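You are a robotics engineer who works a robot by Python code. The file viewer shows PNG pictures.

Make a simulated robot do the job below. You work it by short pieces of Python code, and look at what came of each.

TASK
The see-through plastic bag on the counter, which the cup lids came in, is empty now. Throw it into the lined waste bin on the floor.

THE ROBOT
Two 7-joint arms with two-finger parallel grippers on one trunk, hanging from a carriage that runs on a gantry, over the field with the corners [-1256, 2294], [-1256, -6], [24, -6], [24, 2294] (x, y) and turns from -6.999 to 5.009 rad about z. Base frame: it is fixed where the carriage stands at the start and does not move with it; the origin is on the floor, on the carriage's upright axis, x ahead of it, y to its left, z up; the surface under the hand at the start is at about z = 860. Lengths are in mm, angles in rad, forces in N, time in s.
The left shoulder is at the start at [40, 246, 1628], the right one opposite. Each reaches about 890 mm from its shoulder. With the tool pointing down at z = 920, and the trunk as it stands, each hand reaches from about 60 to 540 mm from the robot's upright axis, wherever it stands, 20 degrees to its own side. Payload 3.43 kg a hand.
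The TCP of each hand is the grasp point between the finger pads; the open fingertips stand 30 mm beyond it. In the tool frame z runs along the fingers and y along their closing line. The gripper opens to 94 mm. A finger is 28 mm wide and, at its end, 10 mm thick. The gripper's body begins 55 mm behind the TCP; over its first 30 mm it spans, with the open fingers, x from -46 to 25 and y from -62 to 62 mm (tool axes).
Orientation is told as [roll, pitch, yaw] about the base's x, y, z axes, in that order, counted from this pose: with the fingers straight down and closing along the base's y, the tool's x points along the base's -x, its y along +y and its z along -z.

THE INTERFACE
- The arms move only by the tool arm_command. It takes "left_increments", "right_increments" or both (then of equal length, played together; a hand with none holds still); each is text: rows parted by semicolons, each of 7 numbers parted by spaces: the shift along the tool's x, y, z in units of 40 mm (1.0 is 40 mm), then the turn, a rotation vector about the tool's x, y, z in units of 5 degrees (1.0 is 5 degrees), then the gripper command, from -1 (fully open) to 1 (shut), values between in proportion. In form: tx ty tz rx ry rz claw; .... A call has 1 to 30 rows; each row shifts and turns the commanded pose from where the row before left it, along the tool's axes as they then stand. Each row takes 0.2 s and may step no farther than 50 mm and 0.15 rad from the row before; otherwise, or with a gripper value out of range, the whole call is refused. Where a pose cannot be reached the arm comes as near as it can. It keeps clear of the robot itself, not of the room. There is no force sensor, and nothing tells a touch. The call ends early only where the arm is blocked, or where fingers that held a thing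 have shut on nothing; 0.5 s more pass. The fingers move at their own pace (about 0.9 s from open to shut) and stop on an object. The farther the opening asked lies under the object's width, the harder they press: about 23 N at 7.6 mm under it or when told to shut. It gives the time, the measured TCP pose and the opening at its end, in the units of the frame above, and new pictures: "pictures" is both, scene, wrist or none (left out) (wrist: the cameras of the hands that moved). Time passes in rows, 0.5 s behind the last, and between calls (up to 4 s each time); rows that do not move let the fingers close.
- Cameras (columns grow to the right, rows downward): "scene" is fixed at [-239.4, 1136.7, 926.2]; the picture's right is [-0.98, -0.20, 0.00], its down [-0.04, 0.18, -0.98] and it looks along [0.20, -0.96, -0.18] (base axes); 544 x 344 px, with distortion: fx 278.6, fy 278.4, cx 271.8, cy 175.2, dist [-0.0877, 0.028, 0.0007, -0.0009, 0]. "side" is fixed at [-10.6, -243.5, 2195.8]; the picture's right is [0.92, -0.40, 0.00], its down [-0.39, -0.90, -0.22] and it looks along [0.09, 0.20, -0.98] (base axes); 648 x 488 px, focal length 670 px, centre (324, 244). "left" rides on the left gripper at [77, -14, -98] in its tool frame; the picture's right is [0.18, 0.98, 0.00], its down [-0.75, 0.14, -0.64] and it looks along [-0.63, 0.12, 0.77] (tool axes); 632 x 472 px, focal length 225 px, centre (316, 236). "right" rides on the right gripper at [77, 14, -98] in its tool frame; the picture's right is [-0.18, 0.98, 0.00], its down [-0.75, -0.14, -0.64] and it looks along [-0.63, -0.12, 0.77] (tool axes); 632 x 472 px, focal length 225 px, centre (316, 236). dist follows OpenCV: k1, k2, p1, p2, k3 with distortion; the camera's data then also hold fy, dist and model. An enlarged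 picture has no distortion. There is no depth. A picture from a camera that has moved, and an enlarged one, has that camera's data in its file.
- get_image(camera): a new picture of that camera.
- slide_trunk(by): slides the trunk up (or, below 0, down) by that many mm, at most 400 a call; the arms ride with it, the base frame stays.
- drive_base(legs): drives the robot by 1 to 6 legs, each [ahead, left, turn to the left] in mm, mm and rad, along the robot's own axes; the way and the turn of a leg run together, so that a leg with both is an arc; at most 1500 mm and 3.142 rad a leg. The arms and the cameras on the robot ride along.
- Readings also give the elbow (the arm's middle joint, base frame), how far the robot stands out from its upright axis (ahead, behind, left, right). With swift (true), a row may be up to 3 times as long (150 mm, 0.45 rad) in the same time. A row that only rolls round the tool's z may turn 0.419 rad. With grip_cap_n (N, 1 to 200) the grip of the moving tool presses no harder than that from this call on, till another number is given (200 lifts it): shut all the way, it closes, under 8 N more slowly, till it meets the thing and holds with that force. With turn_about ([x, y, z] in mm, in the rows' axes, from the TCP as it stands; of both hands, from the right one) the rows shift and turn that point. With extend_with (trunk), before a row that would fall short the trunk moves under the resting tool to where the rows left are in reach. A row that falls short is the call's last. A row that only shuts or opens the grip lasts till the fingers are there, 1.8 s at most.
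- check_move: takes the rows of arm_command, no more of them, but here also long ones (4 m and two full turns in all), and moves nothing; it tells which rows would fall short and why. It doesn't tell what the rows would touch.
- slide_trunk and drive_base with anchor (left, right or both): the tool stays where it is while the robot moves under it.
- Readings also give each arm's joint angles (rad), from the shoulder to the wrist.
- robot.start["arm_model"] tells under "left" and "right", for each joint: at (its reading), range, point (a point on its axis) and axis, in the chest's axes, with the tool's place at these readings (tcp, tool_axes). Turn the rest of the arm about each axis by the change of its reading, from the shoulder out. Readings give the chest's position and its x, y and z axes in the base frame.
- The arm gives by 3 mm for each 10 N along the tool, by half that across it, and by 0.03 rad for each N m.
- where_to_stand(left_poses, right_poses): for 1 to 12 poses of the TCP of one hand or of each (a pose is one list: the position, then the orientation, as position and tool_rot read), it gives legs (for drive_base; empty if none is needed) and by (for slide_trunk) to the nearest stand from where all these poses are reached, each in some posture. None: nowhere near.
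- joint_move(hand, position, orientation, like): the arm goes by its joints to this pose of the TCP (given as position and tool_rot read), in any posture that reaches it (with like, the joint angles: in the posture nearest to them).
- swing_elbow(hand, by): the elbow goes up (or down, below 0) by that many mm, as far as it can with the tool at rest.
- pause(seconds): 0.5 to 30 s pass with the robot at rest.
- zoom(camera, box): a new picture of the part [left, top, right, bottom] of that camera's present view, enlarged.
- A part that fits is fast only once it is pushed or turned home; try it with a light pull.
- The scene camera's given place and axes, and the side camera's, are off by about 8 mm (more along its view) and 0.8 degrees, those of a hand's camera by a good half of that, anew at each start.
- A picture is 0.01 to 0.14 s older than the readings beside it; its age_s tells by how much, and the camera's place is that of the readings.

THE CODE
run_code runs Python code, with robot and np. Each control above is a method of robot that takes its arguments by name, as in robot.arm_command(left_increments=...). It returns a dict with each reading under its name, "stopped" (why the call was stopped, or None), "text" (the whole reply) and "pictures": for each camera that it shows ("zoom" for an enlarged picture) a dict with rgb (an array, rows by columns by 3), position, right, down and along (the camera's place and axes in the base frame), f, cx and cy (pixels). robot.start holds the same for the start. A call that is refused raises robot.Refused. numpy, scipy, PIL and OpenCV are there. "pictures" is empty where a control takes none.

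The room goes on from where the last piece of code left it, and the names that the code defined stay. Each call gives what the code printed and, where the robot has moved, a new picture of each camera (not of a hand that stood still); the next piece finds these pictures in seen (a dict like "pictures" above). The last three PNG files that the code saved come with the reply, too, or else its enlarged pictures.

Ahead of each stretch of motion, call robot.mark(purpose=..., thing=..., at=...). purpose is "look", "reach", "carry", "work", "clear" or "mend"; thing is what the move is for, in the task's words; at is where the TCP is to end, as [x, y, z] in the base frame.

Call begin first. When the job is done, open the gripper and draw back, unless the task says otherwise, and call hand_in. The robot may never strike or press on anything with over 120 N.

Request:
begin()

```text
The code runs in /workdir/runs/start0.
clock: 0.0
left_position: [267.9, 176.3, 1193.4]
left_tool_rot: [-0.001, 0.0, 0.0]
left_grip_width: 93.8
left_joint angles: [-0.426, 0.119, -0.264, 2.309, -0.012, -1.868, 0.3]
left_elbow: [-73.2, 280.6, 1305.3]
right_position: [447.7, -114.0, 1140.4]
right_tool_rot: [-0.001, -0.001, 0.0]
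right_grip_width: 94.1
right_joint angles: [0.105, -0.04, -0.298, 1.642, -0.037, -1.754, 0.337]
right_elbow: [104.9, -226.1, 1293.3]
trunk travel left (down, up): [-781.0, 0.0]
robot x, y, heading: [-2.6, 2.5, 0.001]
stands out: [498.0, 145.0, 341.0, 306.0]
chest position: [0.2, -0.4, 1627.3]
chest axes: [[1.0, 0.0, 0.0], [0.0, 1.0, 0.0], [0.0, 0.0, 1.0]]
at 0 s; pictures: scene, right, left, side
```

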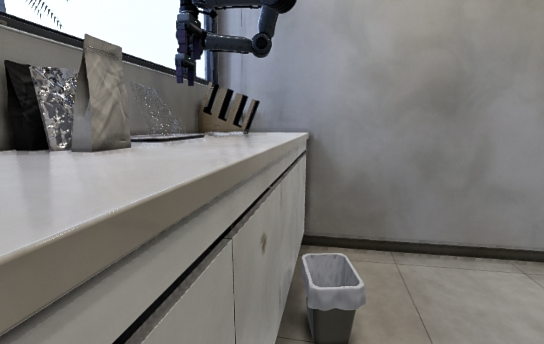

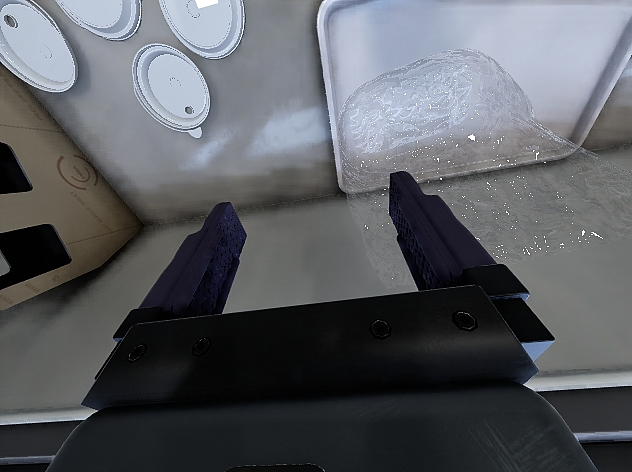

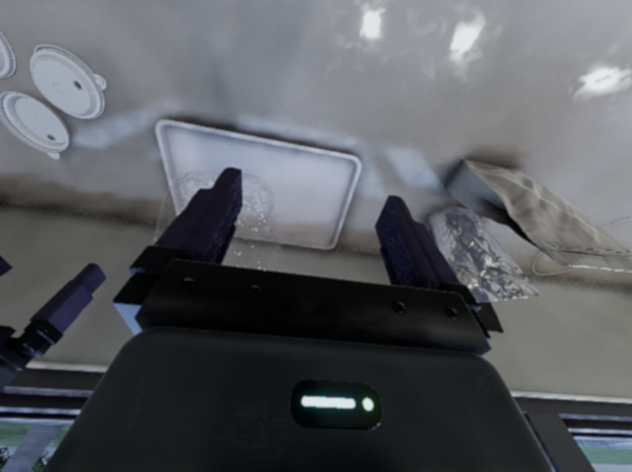

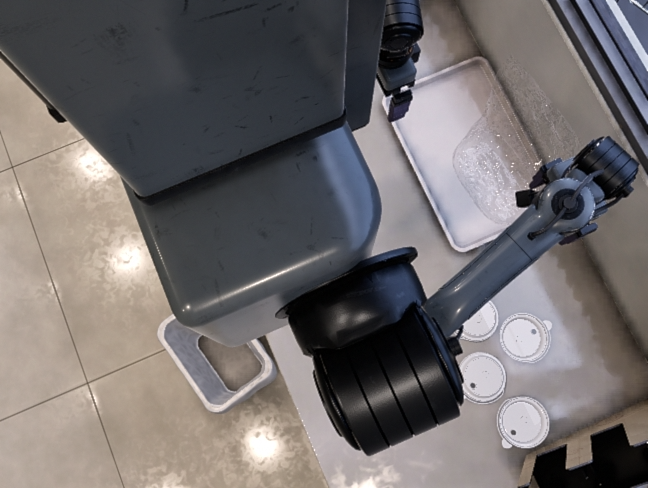

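```python
from PIL import Image
print(robot.start.keys())
for k,p in robot.start['pictures'].items():
    print(k,{a:b for a,b in p.items() if a!='rgb'})
def zs(cam,box,name):
    r=robot.zoom(camera=cam,box=box); p=r['pictures']['zoom']
    Image.fromarray(p['rgb']).save(name); print(name,p['rgb'].shape,{a:b for a,b in p.items() if a!='rgb'}); return p
z1=zs('scene',[100,50,230,160],'z1.png')
z2=zs('side',[410,30,630,270],'z2.png')
z3=zs('right',[300,0,632,320],'z3.png')
print(robot.start['arm_model'])
```

```text
dict_keys(['stopped', 'text', 'clock', 'left_position', 'left_tool_rot', 'left_grip_width', 'left_joint angles', 'left_elbow', 'right_position', 'right_tool_rot', 'right_grip_width', 'right_joint angles', 'right_elbow', 'trunk travel left (down, up)', 'robot x, y, heading', 'stands out', 'chest position', 'chest axes', 'pictures', 'arm_model'])
scene {'position': array([-239.4, 1136.7,  926.2]), 'right': array([-0.9797, -0.2005,  0.    ]), 'down': array([-0.0366,  0.1787, -0.9832]), 'along': array([ 0.1971, -0.9633, -0.1824]), 'f': 278.6, 'cx': 271.8, 'cy': 175.2, 'fy': 278.4, 'dist': array([-0.0877,  0.028 ,  0.0007, -0.0009,  0.    ]), 'model': 'radial', 'age_s': 0.096}
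right {'position': array([ 372.8, -100.2, 1239.2]), 'right': array([ 0.1856,  0.9826, -0.001 ]), 'down': array([ 0.7535, -0.1417,  0.642 ]), 'along': array([ 0.6308, -0.1199, -0.7667]), 'f': 225.0, 'cx': 316.0, 'cy': 236.0, 'age_s': 0.098}
left {'position': array([ 191.7,  162.3, 1293.3]), 'right': array([-1.834e-01,  9.830e-01,  3.000e-04]), 'down': array([0.7536, 0.1403, 0.6422]), 'along': array([ 0.6314,  0.1181, -0.7665]), 'f': 225.0, 'cx': 316.0, 'cy': 236.0, 'age_s': 0.102}
side {'position': array([ -10.6, -243.5, 2195.8]), 'right': array([ 0.9178, -0.397 ,  0.    ]), 'down': array([-0.3873, -0.8953, -0.2203]), 'along': array([ 0.0874,  0.2022, -0.9754]), 'f': 670.4, 'cx': 324.0, 'cy': 244.0, 'age_s': 0.094}
z1.png (346, 544, 3) {'position': array([-239.4, 1136.7,  926.2]), 'right': array([-0.9797, -0.2005,  0.    ]), 'down': array([-0.0366,  0.1787, -0.9832]), 'along': array([ 0.1971, -0.9633, -0.1824]), 'f': 830.5, 'cx': 602.0, 'cy': 390.9, 'age_s': 0.096}
z2.png (488, 648, 3) {'position': array([ -10.6, -243.5, 2195.8]), 'right': array([ 0.9178, -0.397 ,  0.    ]), 'down': array([-0.3873, -0.8953, -0.2203]), 'along': array([ 0.0874,  0.2022, -0.9754]), 'f': 1363.1, 'cx': -10.8, 'cy': 435.1, 'age_s': 0.094}
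z3.png (472, 632, 3) {'position': array([ 372.8, -100.2, 1239.2]), 'right': array([ 0.1856,  0.9826, -0.001 ]), 'down': array([ 0.7535, -0.1417,  0.642 ]), 'along': array([ 0.6308, -0.1199, -0.7667]), 'f': 331.8, 'cx': 165.9, 'cy': 348.1, 'age_s': 0.098}
{'left': {'at': [-0.42569, 0.11903, -0.26424, 2.30942, -0.01169, -1.86837, 0.30037], 'range': [[-1.15192, 2.96706], [-0.40143, 2.56563], [-2.56563, 2.56563], [0.03491, 2.51327], [-1.46608, 1.46608], [-2.00713, 2.00713], [-3.00197, 3.00197]], 'point': [[40.0, 173.2, 0.0], [40.0, 246.2, 0.0], [-1.7, 258.2, -91.9], [-71.8, 278.3, -319.7], [196.4, 198.7, -266.6], [267.8, 176.6, -243.7], [267.8, 176.6, -298.7]], 'axis': [[0.0, -1.0, 0.0], [0.9108, 0.0, -0.413], [0.41, -0.1187, 0.9043], [-0.2851, -0.9585, 0.0035], [-0.2801, 0.0868, 0.956], [-0.2958, -0.9553, 0.0], [-0.0001, 0.0001, 1.0]], 'slides': [False, False, False, False, False, False, False], 'tcp': [267.8, 176.6, -433.7], 'tool_axes': [[-1.0, 0.0, -0.0001], [0.0, 1.0, -0.0001], [0.0001, -0.0001, -1.0]]}, 'right': {'at': [0.10472, -0.03927, -0.29775, 1.64235, -0.03683, -1.75406, 0.33632], 'range': [[-1.15192, 2.96706], [-0.40143, 2.56563], [-2.56563, 2.56563], [0.03491, 2.51327], [-1.46608, 1.46608], [-2.00713, 2.00713], [-3.00197, 3.00197]], 'point': [[40.0, -173.2, 0.0], [40.0, -246.2, 0.0], [50.6, -242.2, -101.0], [105.1, -223.7, -333.2], [376.4, -139.9, -312.4], [449.0, -114.5, -298.1], [449.0, -114.5, -353.1]], 'axis': [[0.0, -1.0, 0.0], [-0.9945, 0.0, -0.1045], [0.1044, 0.0393, -0.9938], [0.2957, -0.9553, -0.0067], [0.172, 0.0602, -0.9833], [0.3302, -0.9439, 0.0], [0.0, 0.0, -1.0]], 'slides': [False, False, False, False, False, False, False], 'tcp': [449.0, -114.5, -488.1], 'tool_axes': [[-1.0, -0.0001, 0.0], [-0.0001, 1.0, 0.0], [0.0, 0.0, -1.0]]}}
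at 0 s; pictures: z1.png, z2.png, z3.png
```

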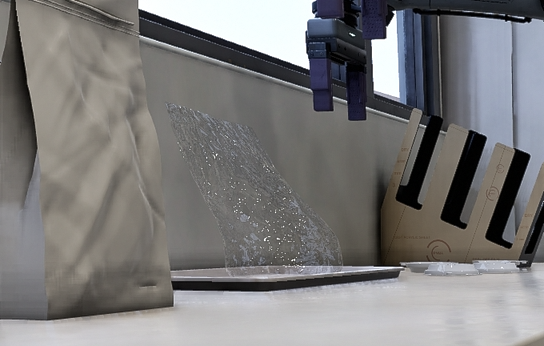

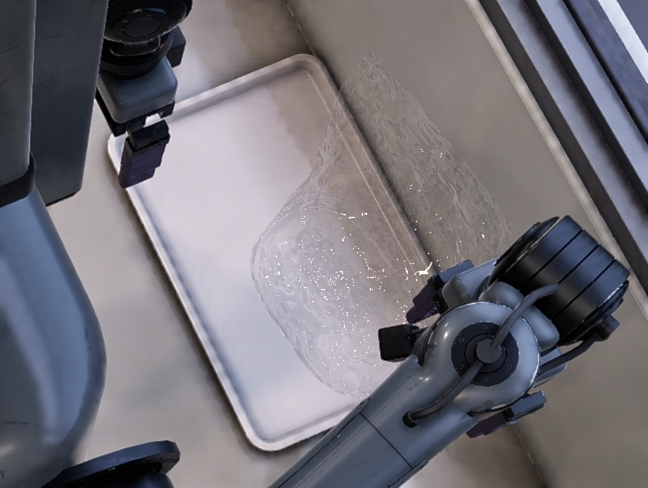

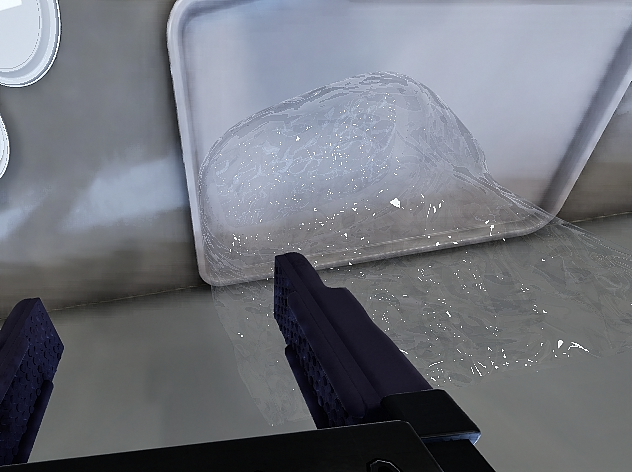

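```python
def zs(cam,box,name,scale=2):
    r=robot.zoom(camera=cam,box=box); p=r['pictures']['zoom']
    im=Image.fromarray(p['rgb']); im=im.resize((im.width*scale,im.height*scale),Image.LANCZOS); im.save(name)
    q=dict(p); q['f']=p['f']*scale; q['cx']=(p['cx']+.5)*scale-.5; q['cy']=(p['cy']+.5)*scale-.5; q['rgb']=np.array(im); return q
z1=zs('scene',[115,75,205,145],'z1.png')
z2=zs('left',[130,110,380,300],'z2.png')
z3=zs('side',[440,40,610,240],'z3.png')
```

```text
at 0 s; pictures: z1.png, z2.png, z3.png
```

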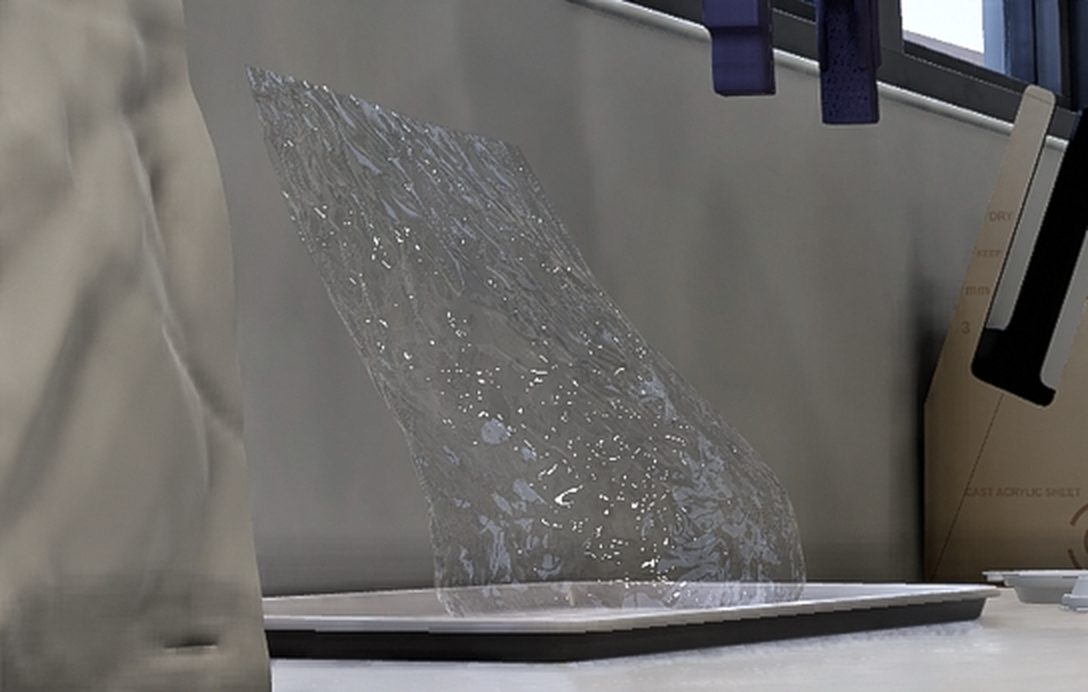

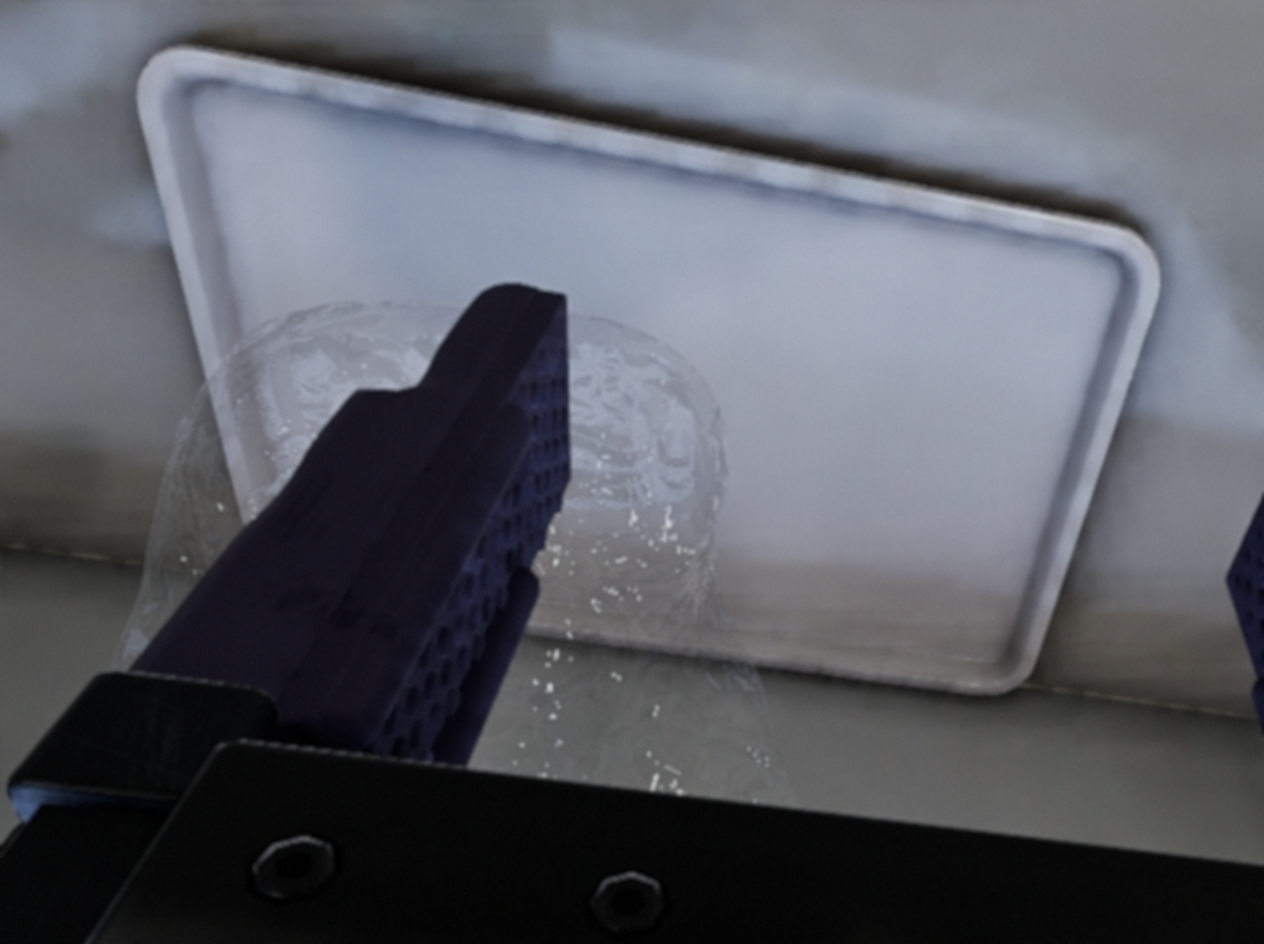

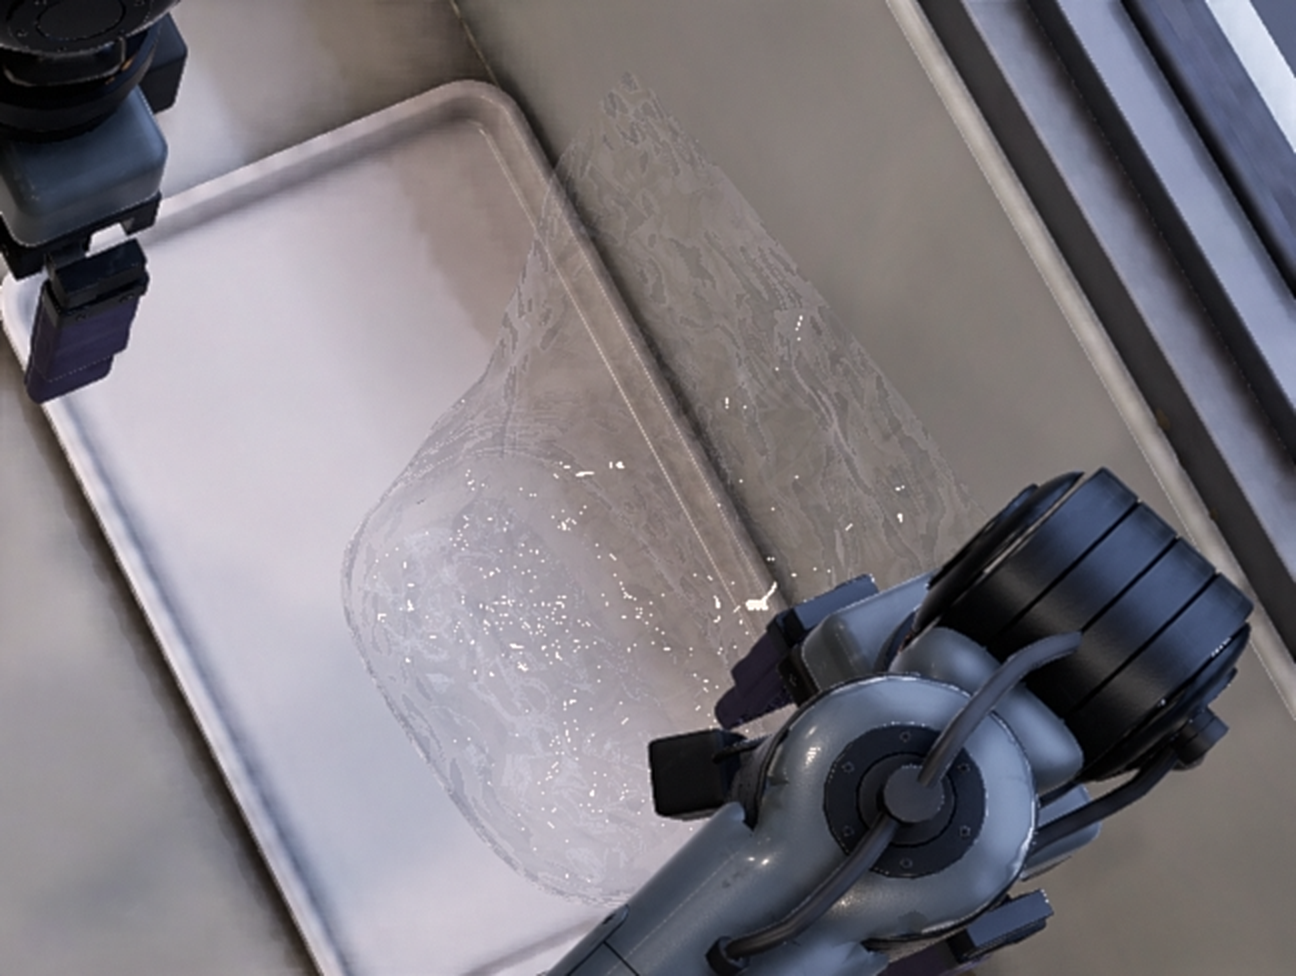

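```python
import cv2
def ray(p,u,v):
    if 'dist' in p and p.get('dist') is not None:
        K=np.array([[p['f'],0,p['cx']],[0,p.get('fy',p['f']),p['cy']],[0,0,1]])
        x,y=cv2.undistortPoints(np.array([[[u,v]]],float),K,np.array(p['dist']))[0,0]
    else: x,y=(u-p['cx'])/p['f'],(v-p['cy'])/p['f']
    d=np.array(p['along'])+x*np.array(p['right'])+y*np.array(p['down'])
    return np.array(p['position'],float),d/np.linalg.norm(d)
def tri(*rs):
    A=np.zeros((3,3));b=np.zeros(3)
    for o,d in rs:
        M=np.eye(3)-np.outer(d,d);A+=M;b+=M@o
    X=np.linalg.solve(A,b)
    return X.round(1),[round(float(np.linalg.norm(np.cross(X-o,d))),1) for o,d in rs]
def onz(r,z,ax=2):
    o,d=r; return (o+d*(z-o[ax])/d[ax]).round(1)
def proj(p,X):
    X=np.array(X,float)-p['position']; z=X@p['along']
    x,y=X@p['right']/z,X@p['down']/z
    if p.get('dist') is not None:
        k1,k2,p1,p2,k3=p['dist']; r2=x*x+y*y; s=1+k1*r2+k2*r2*r2
        x,y=x*s+2*p1*x*y+p2*(r2+2*x*x),y*s+p1*(r2+2*y*y)+2*p2*x*y
    return np.array([p['cx']+p['f']*x,p['cy']+p.get('fy',p['f'])*y])
S=robot.start['pictures']
print('top +y corner',tri(ray(z1,247,66),ray(z3,630,70)))
print('tray corners side', [onz(ray(S['side'],*q),875) for q in [(484,56),(381,100),(457,254)]])
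print('tray left', [onz(ray(z2,*q),875) for q in [(150,50),(1160,235),(1020,695)]])
zr=zs('right',[320,20,632,330],'z1.png')
zb=zs('scene',[280,235,390,344],'z2.png')
zb2=zs('side',[140,290,300,430],'z3.png')
```

```text
top +y corner (array([ 530.2,  166.8, 1098.2]), [5.2, 5.2])
tray corners side [array([589.4, 274.8, 875. ]), array([343.2, 269.9, 875. ]), array([345.3, -94.9, 875. ])]
tray left [array([333.3, -83.5, 875. ]), array([331.2, 274.7, 875. ]), array([573.5, 277.9, 875. ])]
at 0 s; pictures: z1.png, z2.png, z3.png
```

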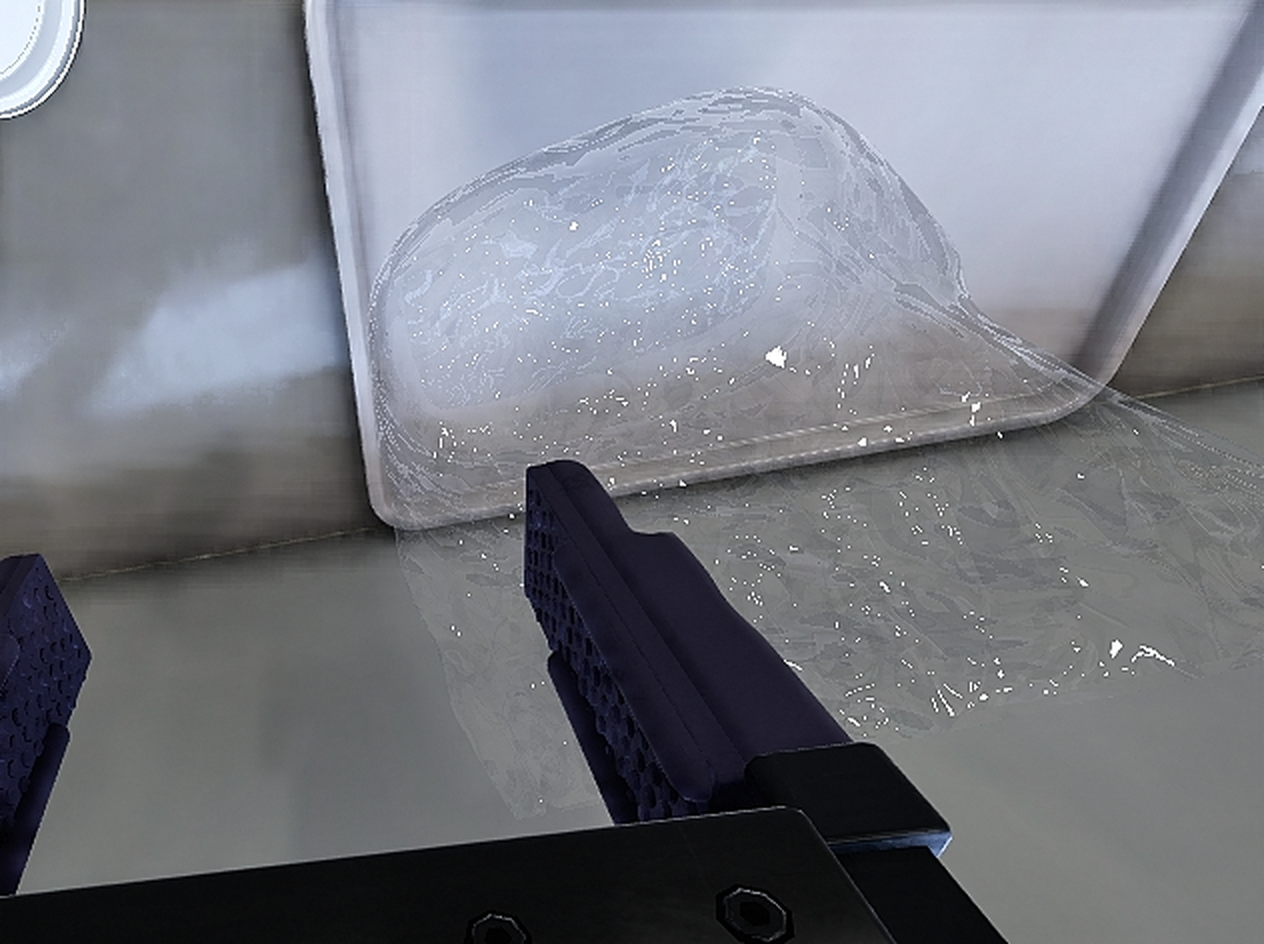

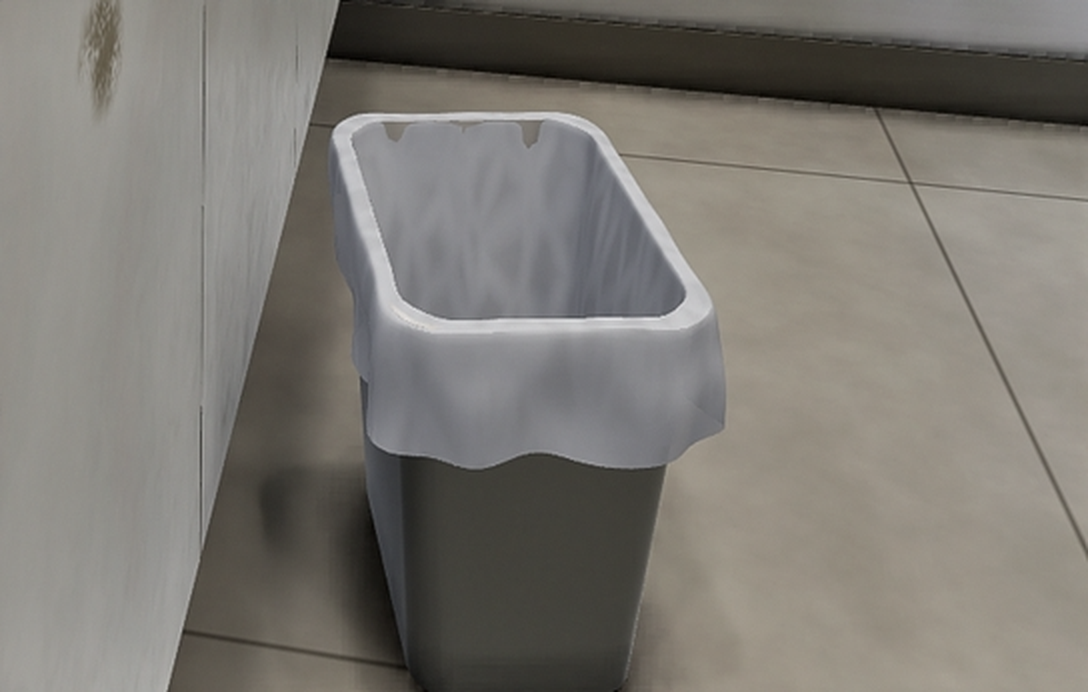

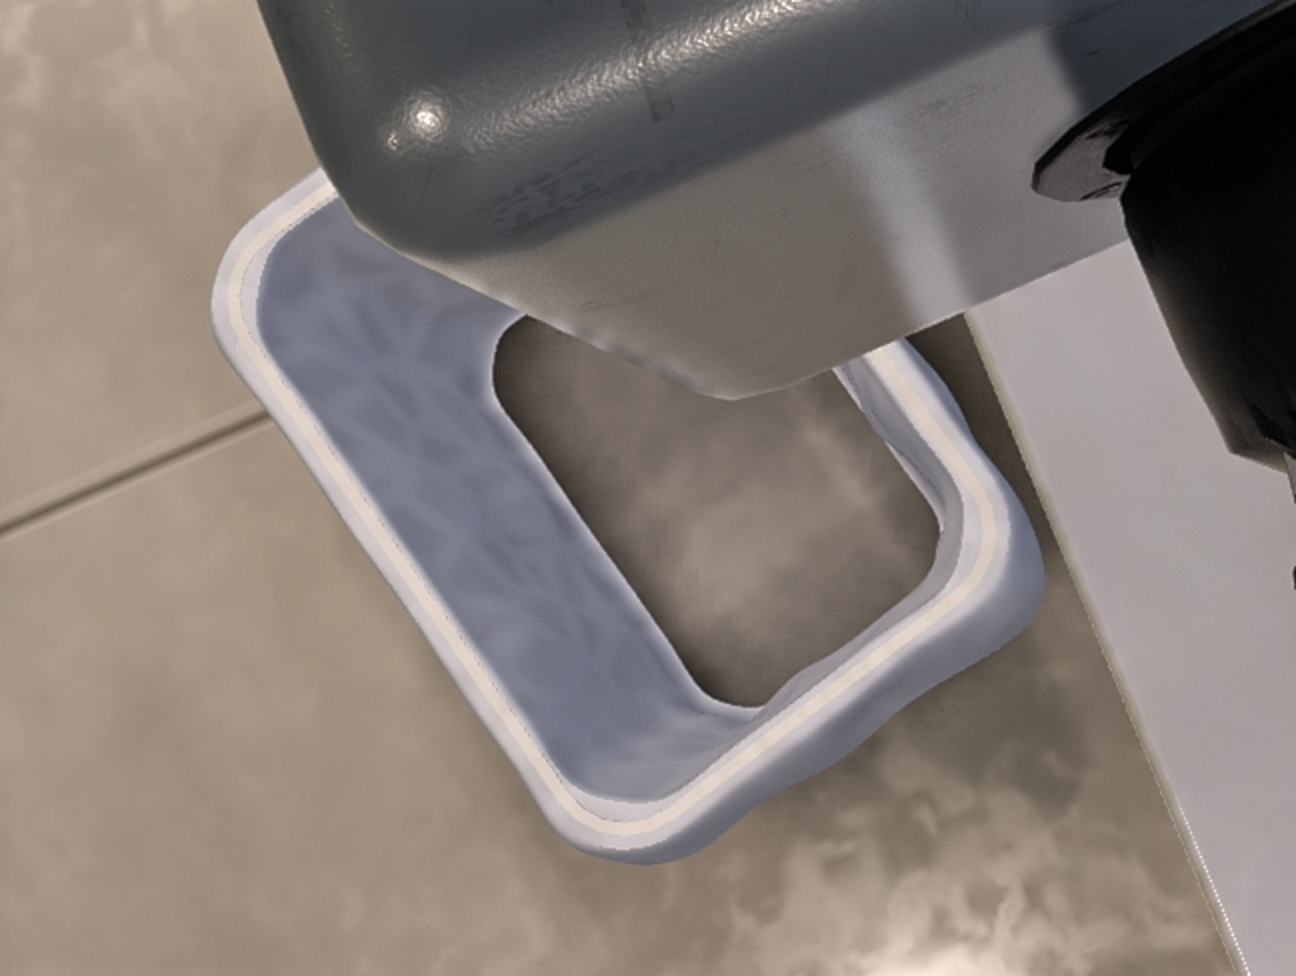

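```python
print('top -y corner',tri(ray(z1,520,146),ray(zr,522,820)))
# bin rim corners
print('near-left(-x,+y)',tri(ray(zb,697,312),ray(zb2,240,262)))
print('far (-x,-y)',tri(ray(zb,585,120),ray(zb2,610,828)))
print('far (+x,-y)',tri(ray(zb,348,123),ray(zb2,988,560)))
for z in (300,330,360):
    print(z,'side',[onz(ray(zb2,*q),z) for q in [(258,320),(545,760),(600,800),(680,790),(940,585),(960,500),(340,200),(840,365)]])
    print(z,'scene',[onz(ray(zb,*q),z) for q in [(352,135),(400,300),(440,320),(660,318),(686,292),(595,138),(540,122),(380,122)]])
print('counter edge',[onz(ray(zb2,*q),860) for q in [(968,315),(1235,970)]])
print('counter edge scene',[onz(ray(S['scene'],*q),860) for q in [(308,133),(150,198)]])
print('wall', onz(ray(zr,200,557),860),onz(ray(zr,1200,385),860), onz(ray(z3,470,30),860))
print('top edge pts', [onz(ray(zr,*q),1098) for q in [(522,820),(900,735),(1260,660)]], [onz(ray(z3,*q),1098) for q in [(630,70),(810,280),(980,510)]])
```

```text
top -y corner (array([ 563.7,  -66.4, 1097.8]), [5.4, 5.4])
near-left(-x,+y) (array([-373.3,  110.6,  302.5]), [16.1, 16.1])
far (-x,-y) (array([-316.8, -156.6,  299.6]), [15.6, 15.6])
far (+x,-y) (array([-134.6, -120.6,  297.2]), [9.6, 9.6])
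300 side [array([-358.8,   85.2,  300. ]), array([-315. , -122.2,  300. ]), array([-300.7, -145.2,  300. ]), array([-270.3, -154.1,  300. ]), array([-146. , -121.3,  300. ]), array([-126.1,  -93.5,  300. ]), array([-311.4,  117.4,  300. ]), array([-150.1,  -24.7,  300. ])]
300 scene [array([-149.4,  -97.1,  300. ]), array([-199.8,  127.1,  300. ]), array([-226.5,  144.7,  300. ]), array([-366.1,  113.9,  300. ]), array([-385.9,   79.5,  300. ]), array([-338.8, -130.8,  300. ]), array([-296.7, -149.9,  300. ]), array([-169.7, -124. ,  300. ])]
330 side [array([-353.3,   80. ,  330. ]), array([-310.2, -124.1,  330. ]), array([-296.1, -146.7,  330. ]), array([-266.2, -155.5,  330. ]), array([-143.9, -123.2,  330. ]), array([-124.2,  -95.9,  330. ]), array([-306.7,  111.7,  330. ]), array([-147.9,  -28.2,  330. ])]
330 scene [array([-153.7,  -38. ,  330. ]), array([-201.7,  175.5,  330. ]), array([-227.1,  192.3,  330. ]), array([-360.1,  162.9,  330. ]), array([-378.9,  130.2,  330. ]), array([-334.,  -70.,  330.]), array([-293.9,  -88.3,  330. ]), array([-173.1,  -63.6,  330. ])]
360 side [array([-347.8,   74.8,  360. ]), array([-305.4, -126. ,  360. ]), array([-291.5, -148.3,  360. ]), array([-262.1, -157. ,  360. ]), array([-141.8, -125.1,  360. ]), array([-122.4,  -98.3,  360. ]), array([-301.9,  106. ,  360. ]), array([-145.7,  -31.7,  360. ])]
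360 scene [array([-158. ,   21.1,  360. ]), array([-203.6,  223.8,  360. ]), array([-227.7,  239.8,  360. ]), array([-354. ,  211.9,  360. ]), array([-371.9,  180.8,  360. ]), array([-329.3,   -9.3,  360. ]), array([-291.2,  -26.7,  360. ]), array([-176.4,   -3.2,  360. ])]
counter edge [array([-70.2, -90.7, 860. ]), array([ -70.8, -286.3,  860. ])]
counter edge scene [array([ -88.1, -918.3,  860. ]), array([-81.7, 921.3, 860. ])]
wall [ 589.2 -208.3  860. ] [585.1 353.1 860. ] [596.2 306.8 860. ]
top edge pts [array([ 572. ,  -63.1, 1098. ]), array([ 550.8,   46.3, 1098. ]), array([ 537.1,  130.7, 1098. ])] [array([ 534.9,  170.9, 1098. ]), array([ 556.9,   70.7, 1098. ]), array([ 571.4,  -31.8, 1098. ])]
at 0 s; pictures: none, as the robot has not moved
```

```python
print('kink',tri(ray(zr,965,300),ray(z3,490,365)), tri(ray(zr,965,300),ray(z1,410,445)), tri(ray(zr,965,300),ray(z2,715,610)))
polys=[(z1,[(247,66),(330,88),(420,122),(520,146),(590,270),(650,350),(770,470),(803,540),(803,600),(760,640),(460,640),(437,590),(430,500),(410,445),(330,300),(280,190)]),
(z3,[(630,70),(720,180),(810,280),(900,390),(980,510),(1080,670),(900,800),(640,895),(590,903),(520,875),(450,795),(375,680),(343,600),(348,545),(400,475),(488,368),(520,290),(560,165)]),
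(zr,[(760,88),(700,93),(560,145),(440,200),(385,255),(368,320),(375,430),(400,550),(450,690),(522,820),(900,735),(1260,660),(1450,620),(1264,470),(1110,390),(970,305),(955,250),(860,135),(810,98)])]
g=np.stack(np.meshgrid(np.arange(380,600,4.),np.arange(-110,200,4.),np.arange(866,1110,8.),indexing='ij'),-1)
ok=np.ones(g.shape[:3],bool)
for p,pl in polys:
    m=np.zeros((1500,1600),np.uint8); cv2.fillPoly(m,[np.array(pl,np.int32)],1); m=cv2.dilate(m,np.ones((21,21),np.uint8))
    X=g-p['position']; z=X@p['along']; u=(p['cx']+p['f']*(X@p['right'])/z).round().astype(int); v=(p['cy']+p['f']*(X@p['down'])/z).round().astype(int)
    ok&=(u>=0)&(u<1600)&(v>=0)&(v<1500)&(m[v.clip(0,1499),u.clip(0,1599)]>0)
for k in range(0,g.shape[2],2):
    P=g[:,:,k][ok[:,:,k]]
    if len(P):
        s=''
        for yy in (-50,-2,50,98,130):
            Q=P[P[:,1]==yy]; s+=f' | y{yy}: '+(f'{Q[:,0].min():.0f}-{Q[:,0].max():.0f}' if len(Q) else '-')
        print(P[0,2],'y',P[:,1].min(),P[:,1].max(),s)
print('sill', onz(ray(S['right'],40,412),588,0), onz(ray(S['right'],600,374),588,0), onz(ray(z3,885,0),594,0), onz(ray(z1,700,42),588,0))
zw=zs('scene',[130,0,290,140],'z1.png')
zw2=zs('side',[500,0,648,160],'z2.png')
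zw3=zs('scene',[0,0,544,344],'z3.png')
```

```text
kink (array([482.3, 125.4, 966.9]), [6.4, 6.4]) (array([483.7, 140.8, 945.5]), [0.1, 0.1]) (array([477.4, 129.1, 957.9]), [1.6, 1.6])
866.0 y -90.0 134.0  | y-50: 432-596 | y-2: 424-580 | y50: 416-540 | y98: 428-504 | y130: 468-480
882.0 y -90.0 138.0  | y-50: 428-596 | y-2: 416-584 | y50: 412-544 | y98: 424-512 | y130: 472-488
898.0 y -94.0 134.0  | y-50: 424-596 | y-2: 412-584 | y50: 408-544 | y98: 424-512 | y130: 472-488
914.0 y -94.0 134.0  | y-50: 416-596 | y-2: 408-584 | y50: 404-544 | y98: 420-512 | y130: 476-488
930.0 y -94.0 134.0  | y-50: 416-596 | y-2: 404-588 | y50: 400-548 | y98: 424-516 | y130: 480-492
946.0 y -94.0 134.0  | y-50: 428-596 | y-2: 400-592 | y50: 400-556 | y98: 432-520 | y130: 480-496
962.0 y -94.0 138.0  | y-50: 444-596 | y-2: 416-596 | y50: 404-564 | y98: 440-528 | y130: 484-508
978.0 y -94.0 146.0  | y-50: 460-596 | y-2: 436-596 | y50: 408-572 | y98: 444-536 | y130: 484-516
994.0 y -94.0 154.0  | y-50: 476-596 | y-2: 452-596 | y50: 424-580 | y98: 456-548 | y130: 484-524
1010.0 y -90.0 158.0  | y-50: 492-596 | y-2: 464-596 | y50: 436-588 | y98: 464-556 | y130: 484-532
1026.0 y -90.0 162.0  | y-50: 504-596 | y-2: 476-596 | y50: 448-596 | y98: 468-560 | y130: 488-536
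1042.0 y -86.0 166.0  | y-50: 516-596 | y-2: 488-596 | y50: 456-596 | y98: 468-568 | y130: 488-544
1058.0 y -82.0 170.0  | y-50: 524-596 | y-2: 496-596 | y50: 468-588 | y98: 472-572 | y130: 492-548
1074.0 y -78.0 170.0  | y-50: 532-588 | y-2: 504-584 | y50: 476-580 | y98: 476-568 | y130: 492-552
1090.0 y -74.0 166.0  | y-50: 540-580 | y-2: 520-576 | y50: 516-568 | y98: 504-560 | y130: 500-552
sill [ 588.  -411.6 1182.1] [ 588.    67.4 1178.5] [ 594.   133.7 1166.4] [ 588.  -288.1 1178. ]
at 0 s; pictures: z1.png, z2.png, z3.png
```

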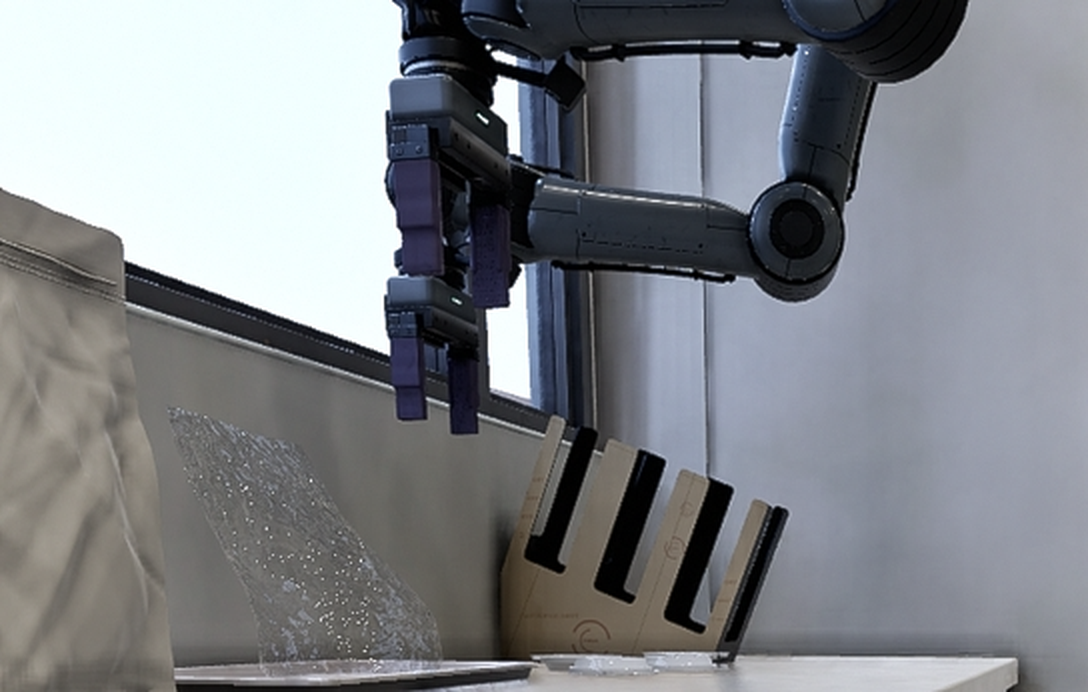

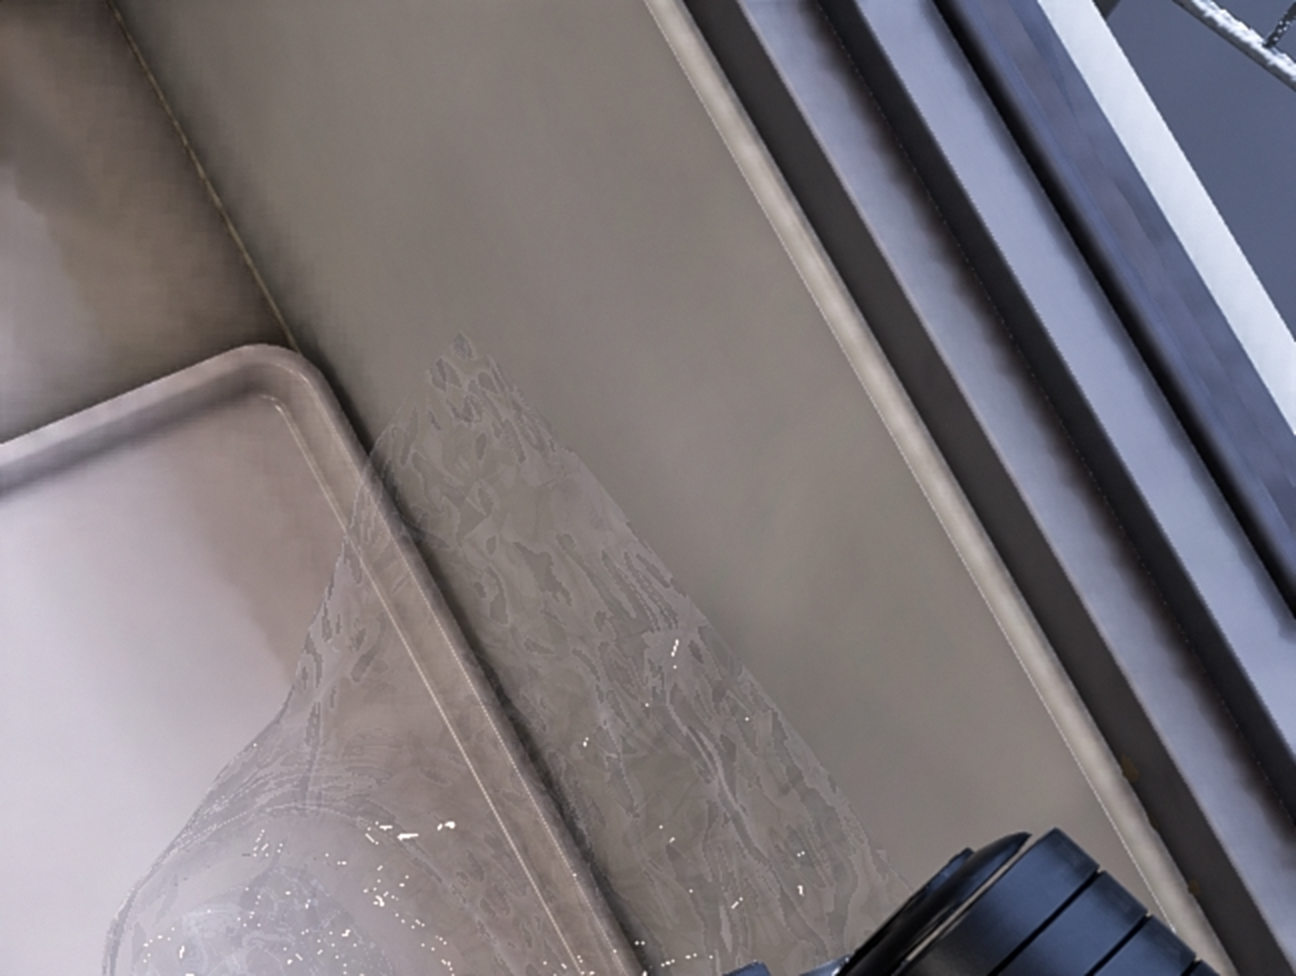

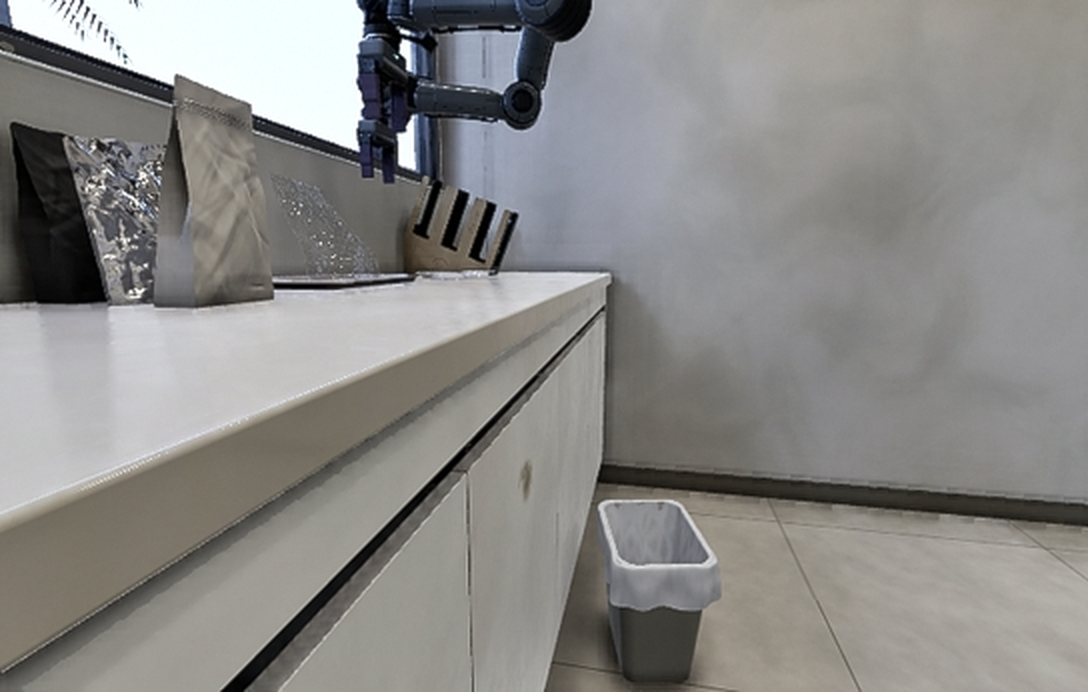

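```python
from scipy.spatial.transform import Rotation as Rot, Slerp
R0=np.diag([-1.,1,-1])
def Rof(rpy): return Rot.from_euler('xyz',rpy).as_matrix()@R0
def rpyof(R): return Rot.from_matrix(R@R0.T).as_euler('xyz')
za=zs('left',[410,130,632,320],'z1.png')
zb3=zs('scene',[0,30,140,160],'z2.png')
zb4=zs('scene',[160,0,225,90],'z3.png')
P0=np.array(robot.start['right_position']);Rr=Rof(robot.start['right_tool_rot'])
for q in [(135,322),(478,286),(82,403),(537,372),(520,293),(222,203),(400,172),(390,175),(231,203)]:
    o,d=ray(S['right'],*q); o=Rr.T@(o-P0); d=Rr.T@d
    print(q,'z=-55',onz((o,d),-55),'x=22',onz((o,d),22,0),'z=30',onz((o,d),30))
def Rtool(yaw_deg,tilt_deg):
    # tilt>0: fingers point toward the wall, about the bag's top edge
    Rz=Rot.from_euler('z',yaw_deg,degrees=True).as_matrix()
    return Rz@Rot.from_euler('x',tilt_deg,degrees=True).as_matrix()@R0
print(Rtool(98,10).round(2))
print(robot.where_to_stand(right_poses=[[532,50,1075,*rpyof(Rtool(98,10))],[520,50,1150,*rpyof(Rtool(98,10))]])['text'])
print(robot.where_to_stand(right_poses=[[-255,-5,320,*rpyof(Rtool(102,0))],[-255,-5,450,*rpyof(Rtool(102,0))]])['text'])
```

```text
(135, 322) z=-55 [ 10.2 -67.3 -55. ] x=22 [ 22.  -52.5 -63. ] z=30 [-115.  -224.2   30. ]
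(478, 286) z=-55 [  9.4  52.8 -55. ] x=22 [ 22.   45.3 -63.4] z=30 [-117.2  128.5   30. ]
(82, 403) z=-55 [ -75.3 -174.1  -55. ] x=22 [ 22.  -52.3 -83.5] z=30 [-366.1 -537.7   30. ]
(537, 372) z=-55 [-71.6 101.4 -55. ] x=22 [ 22.   45.3 -83.1] z=30 [-355.2  271.4   30. ]
(520, 293) z=-55 [  3.1  67.1 -55. ] x=22 [ 22.   53.  -66.6] z=30 [-135.9  170.4   30. ]
(222, 203) z=-55 [ 52.3 -12.2 -55. ] x=22 [ 22.  -47.1   4. ] z=30 [  8.7 -62.4  30. ]
(400, 172) z=-55 [ 52.4  27.  -55. ] x=22 [22.  45.1  4.6] z=30 [ 9.  52.8 30. ]
(390, 175) z=-55 [ 52.1  25.  -55. ] x=22 [22.  40.   3.3] z=30 [ 8.2 46.9 30. ]
(231, 203) z=-55 [ 51.9 -10.2 -55. ] x=22 [ 22.  -41.5   2.3] z=30 [  7.6 -56.5  30. ]
[[ 0.14 -0.98 -0.17]
 [-0.99 -0.14 -0.02]
 [ 0.    0.17 -0.98]]
legs: [[21.0, -5.7, 0.0], [0.0, 0.0, 0.262]]
by: -200.0
legs: []
by: -700.0
at 0 s; pictures: scene, side, z1.png, z2.png, z3.png
```

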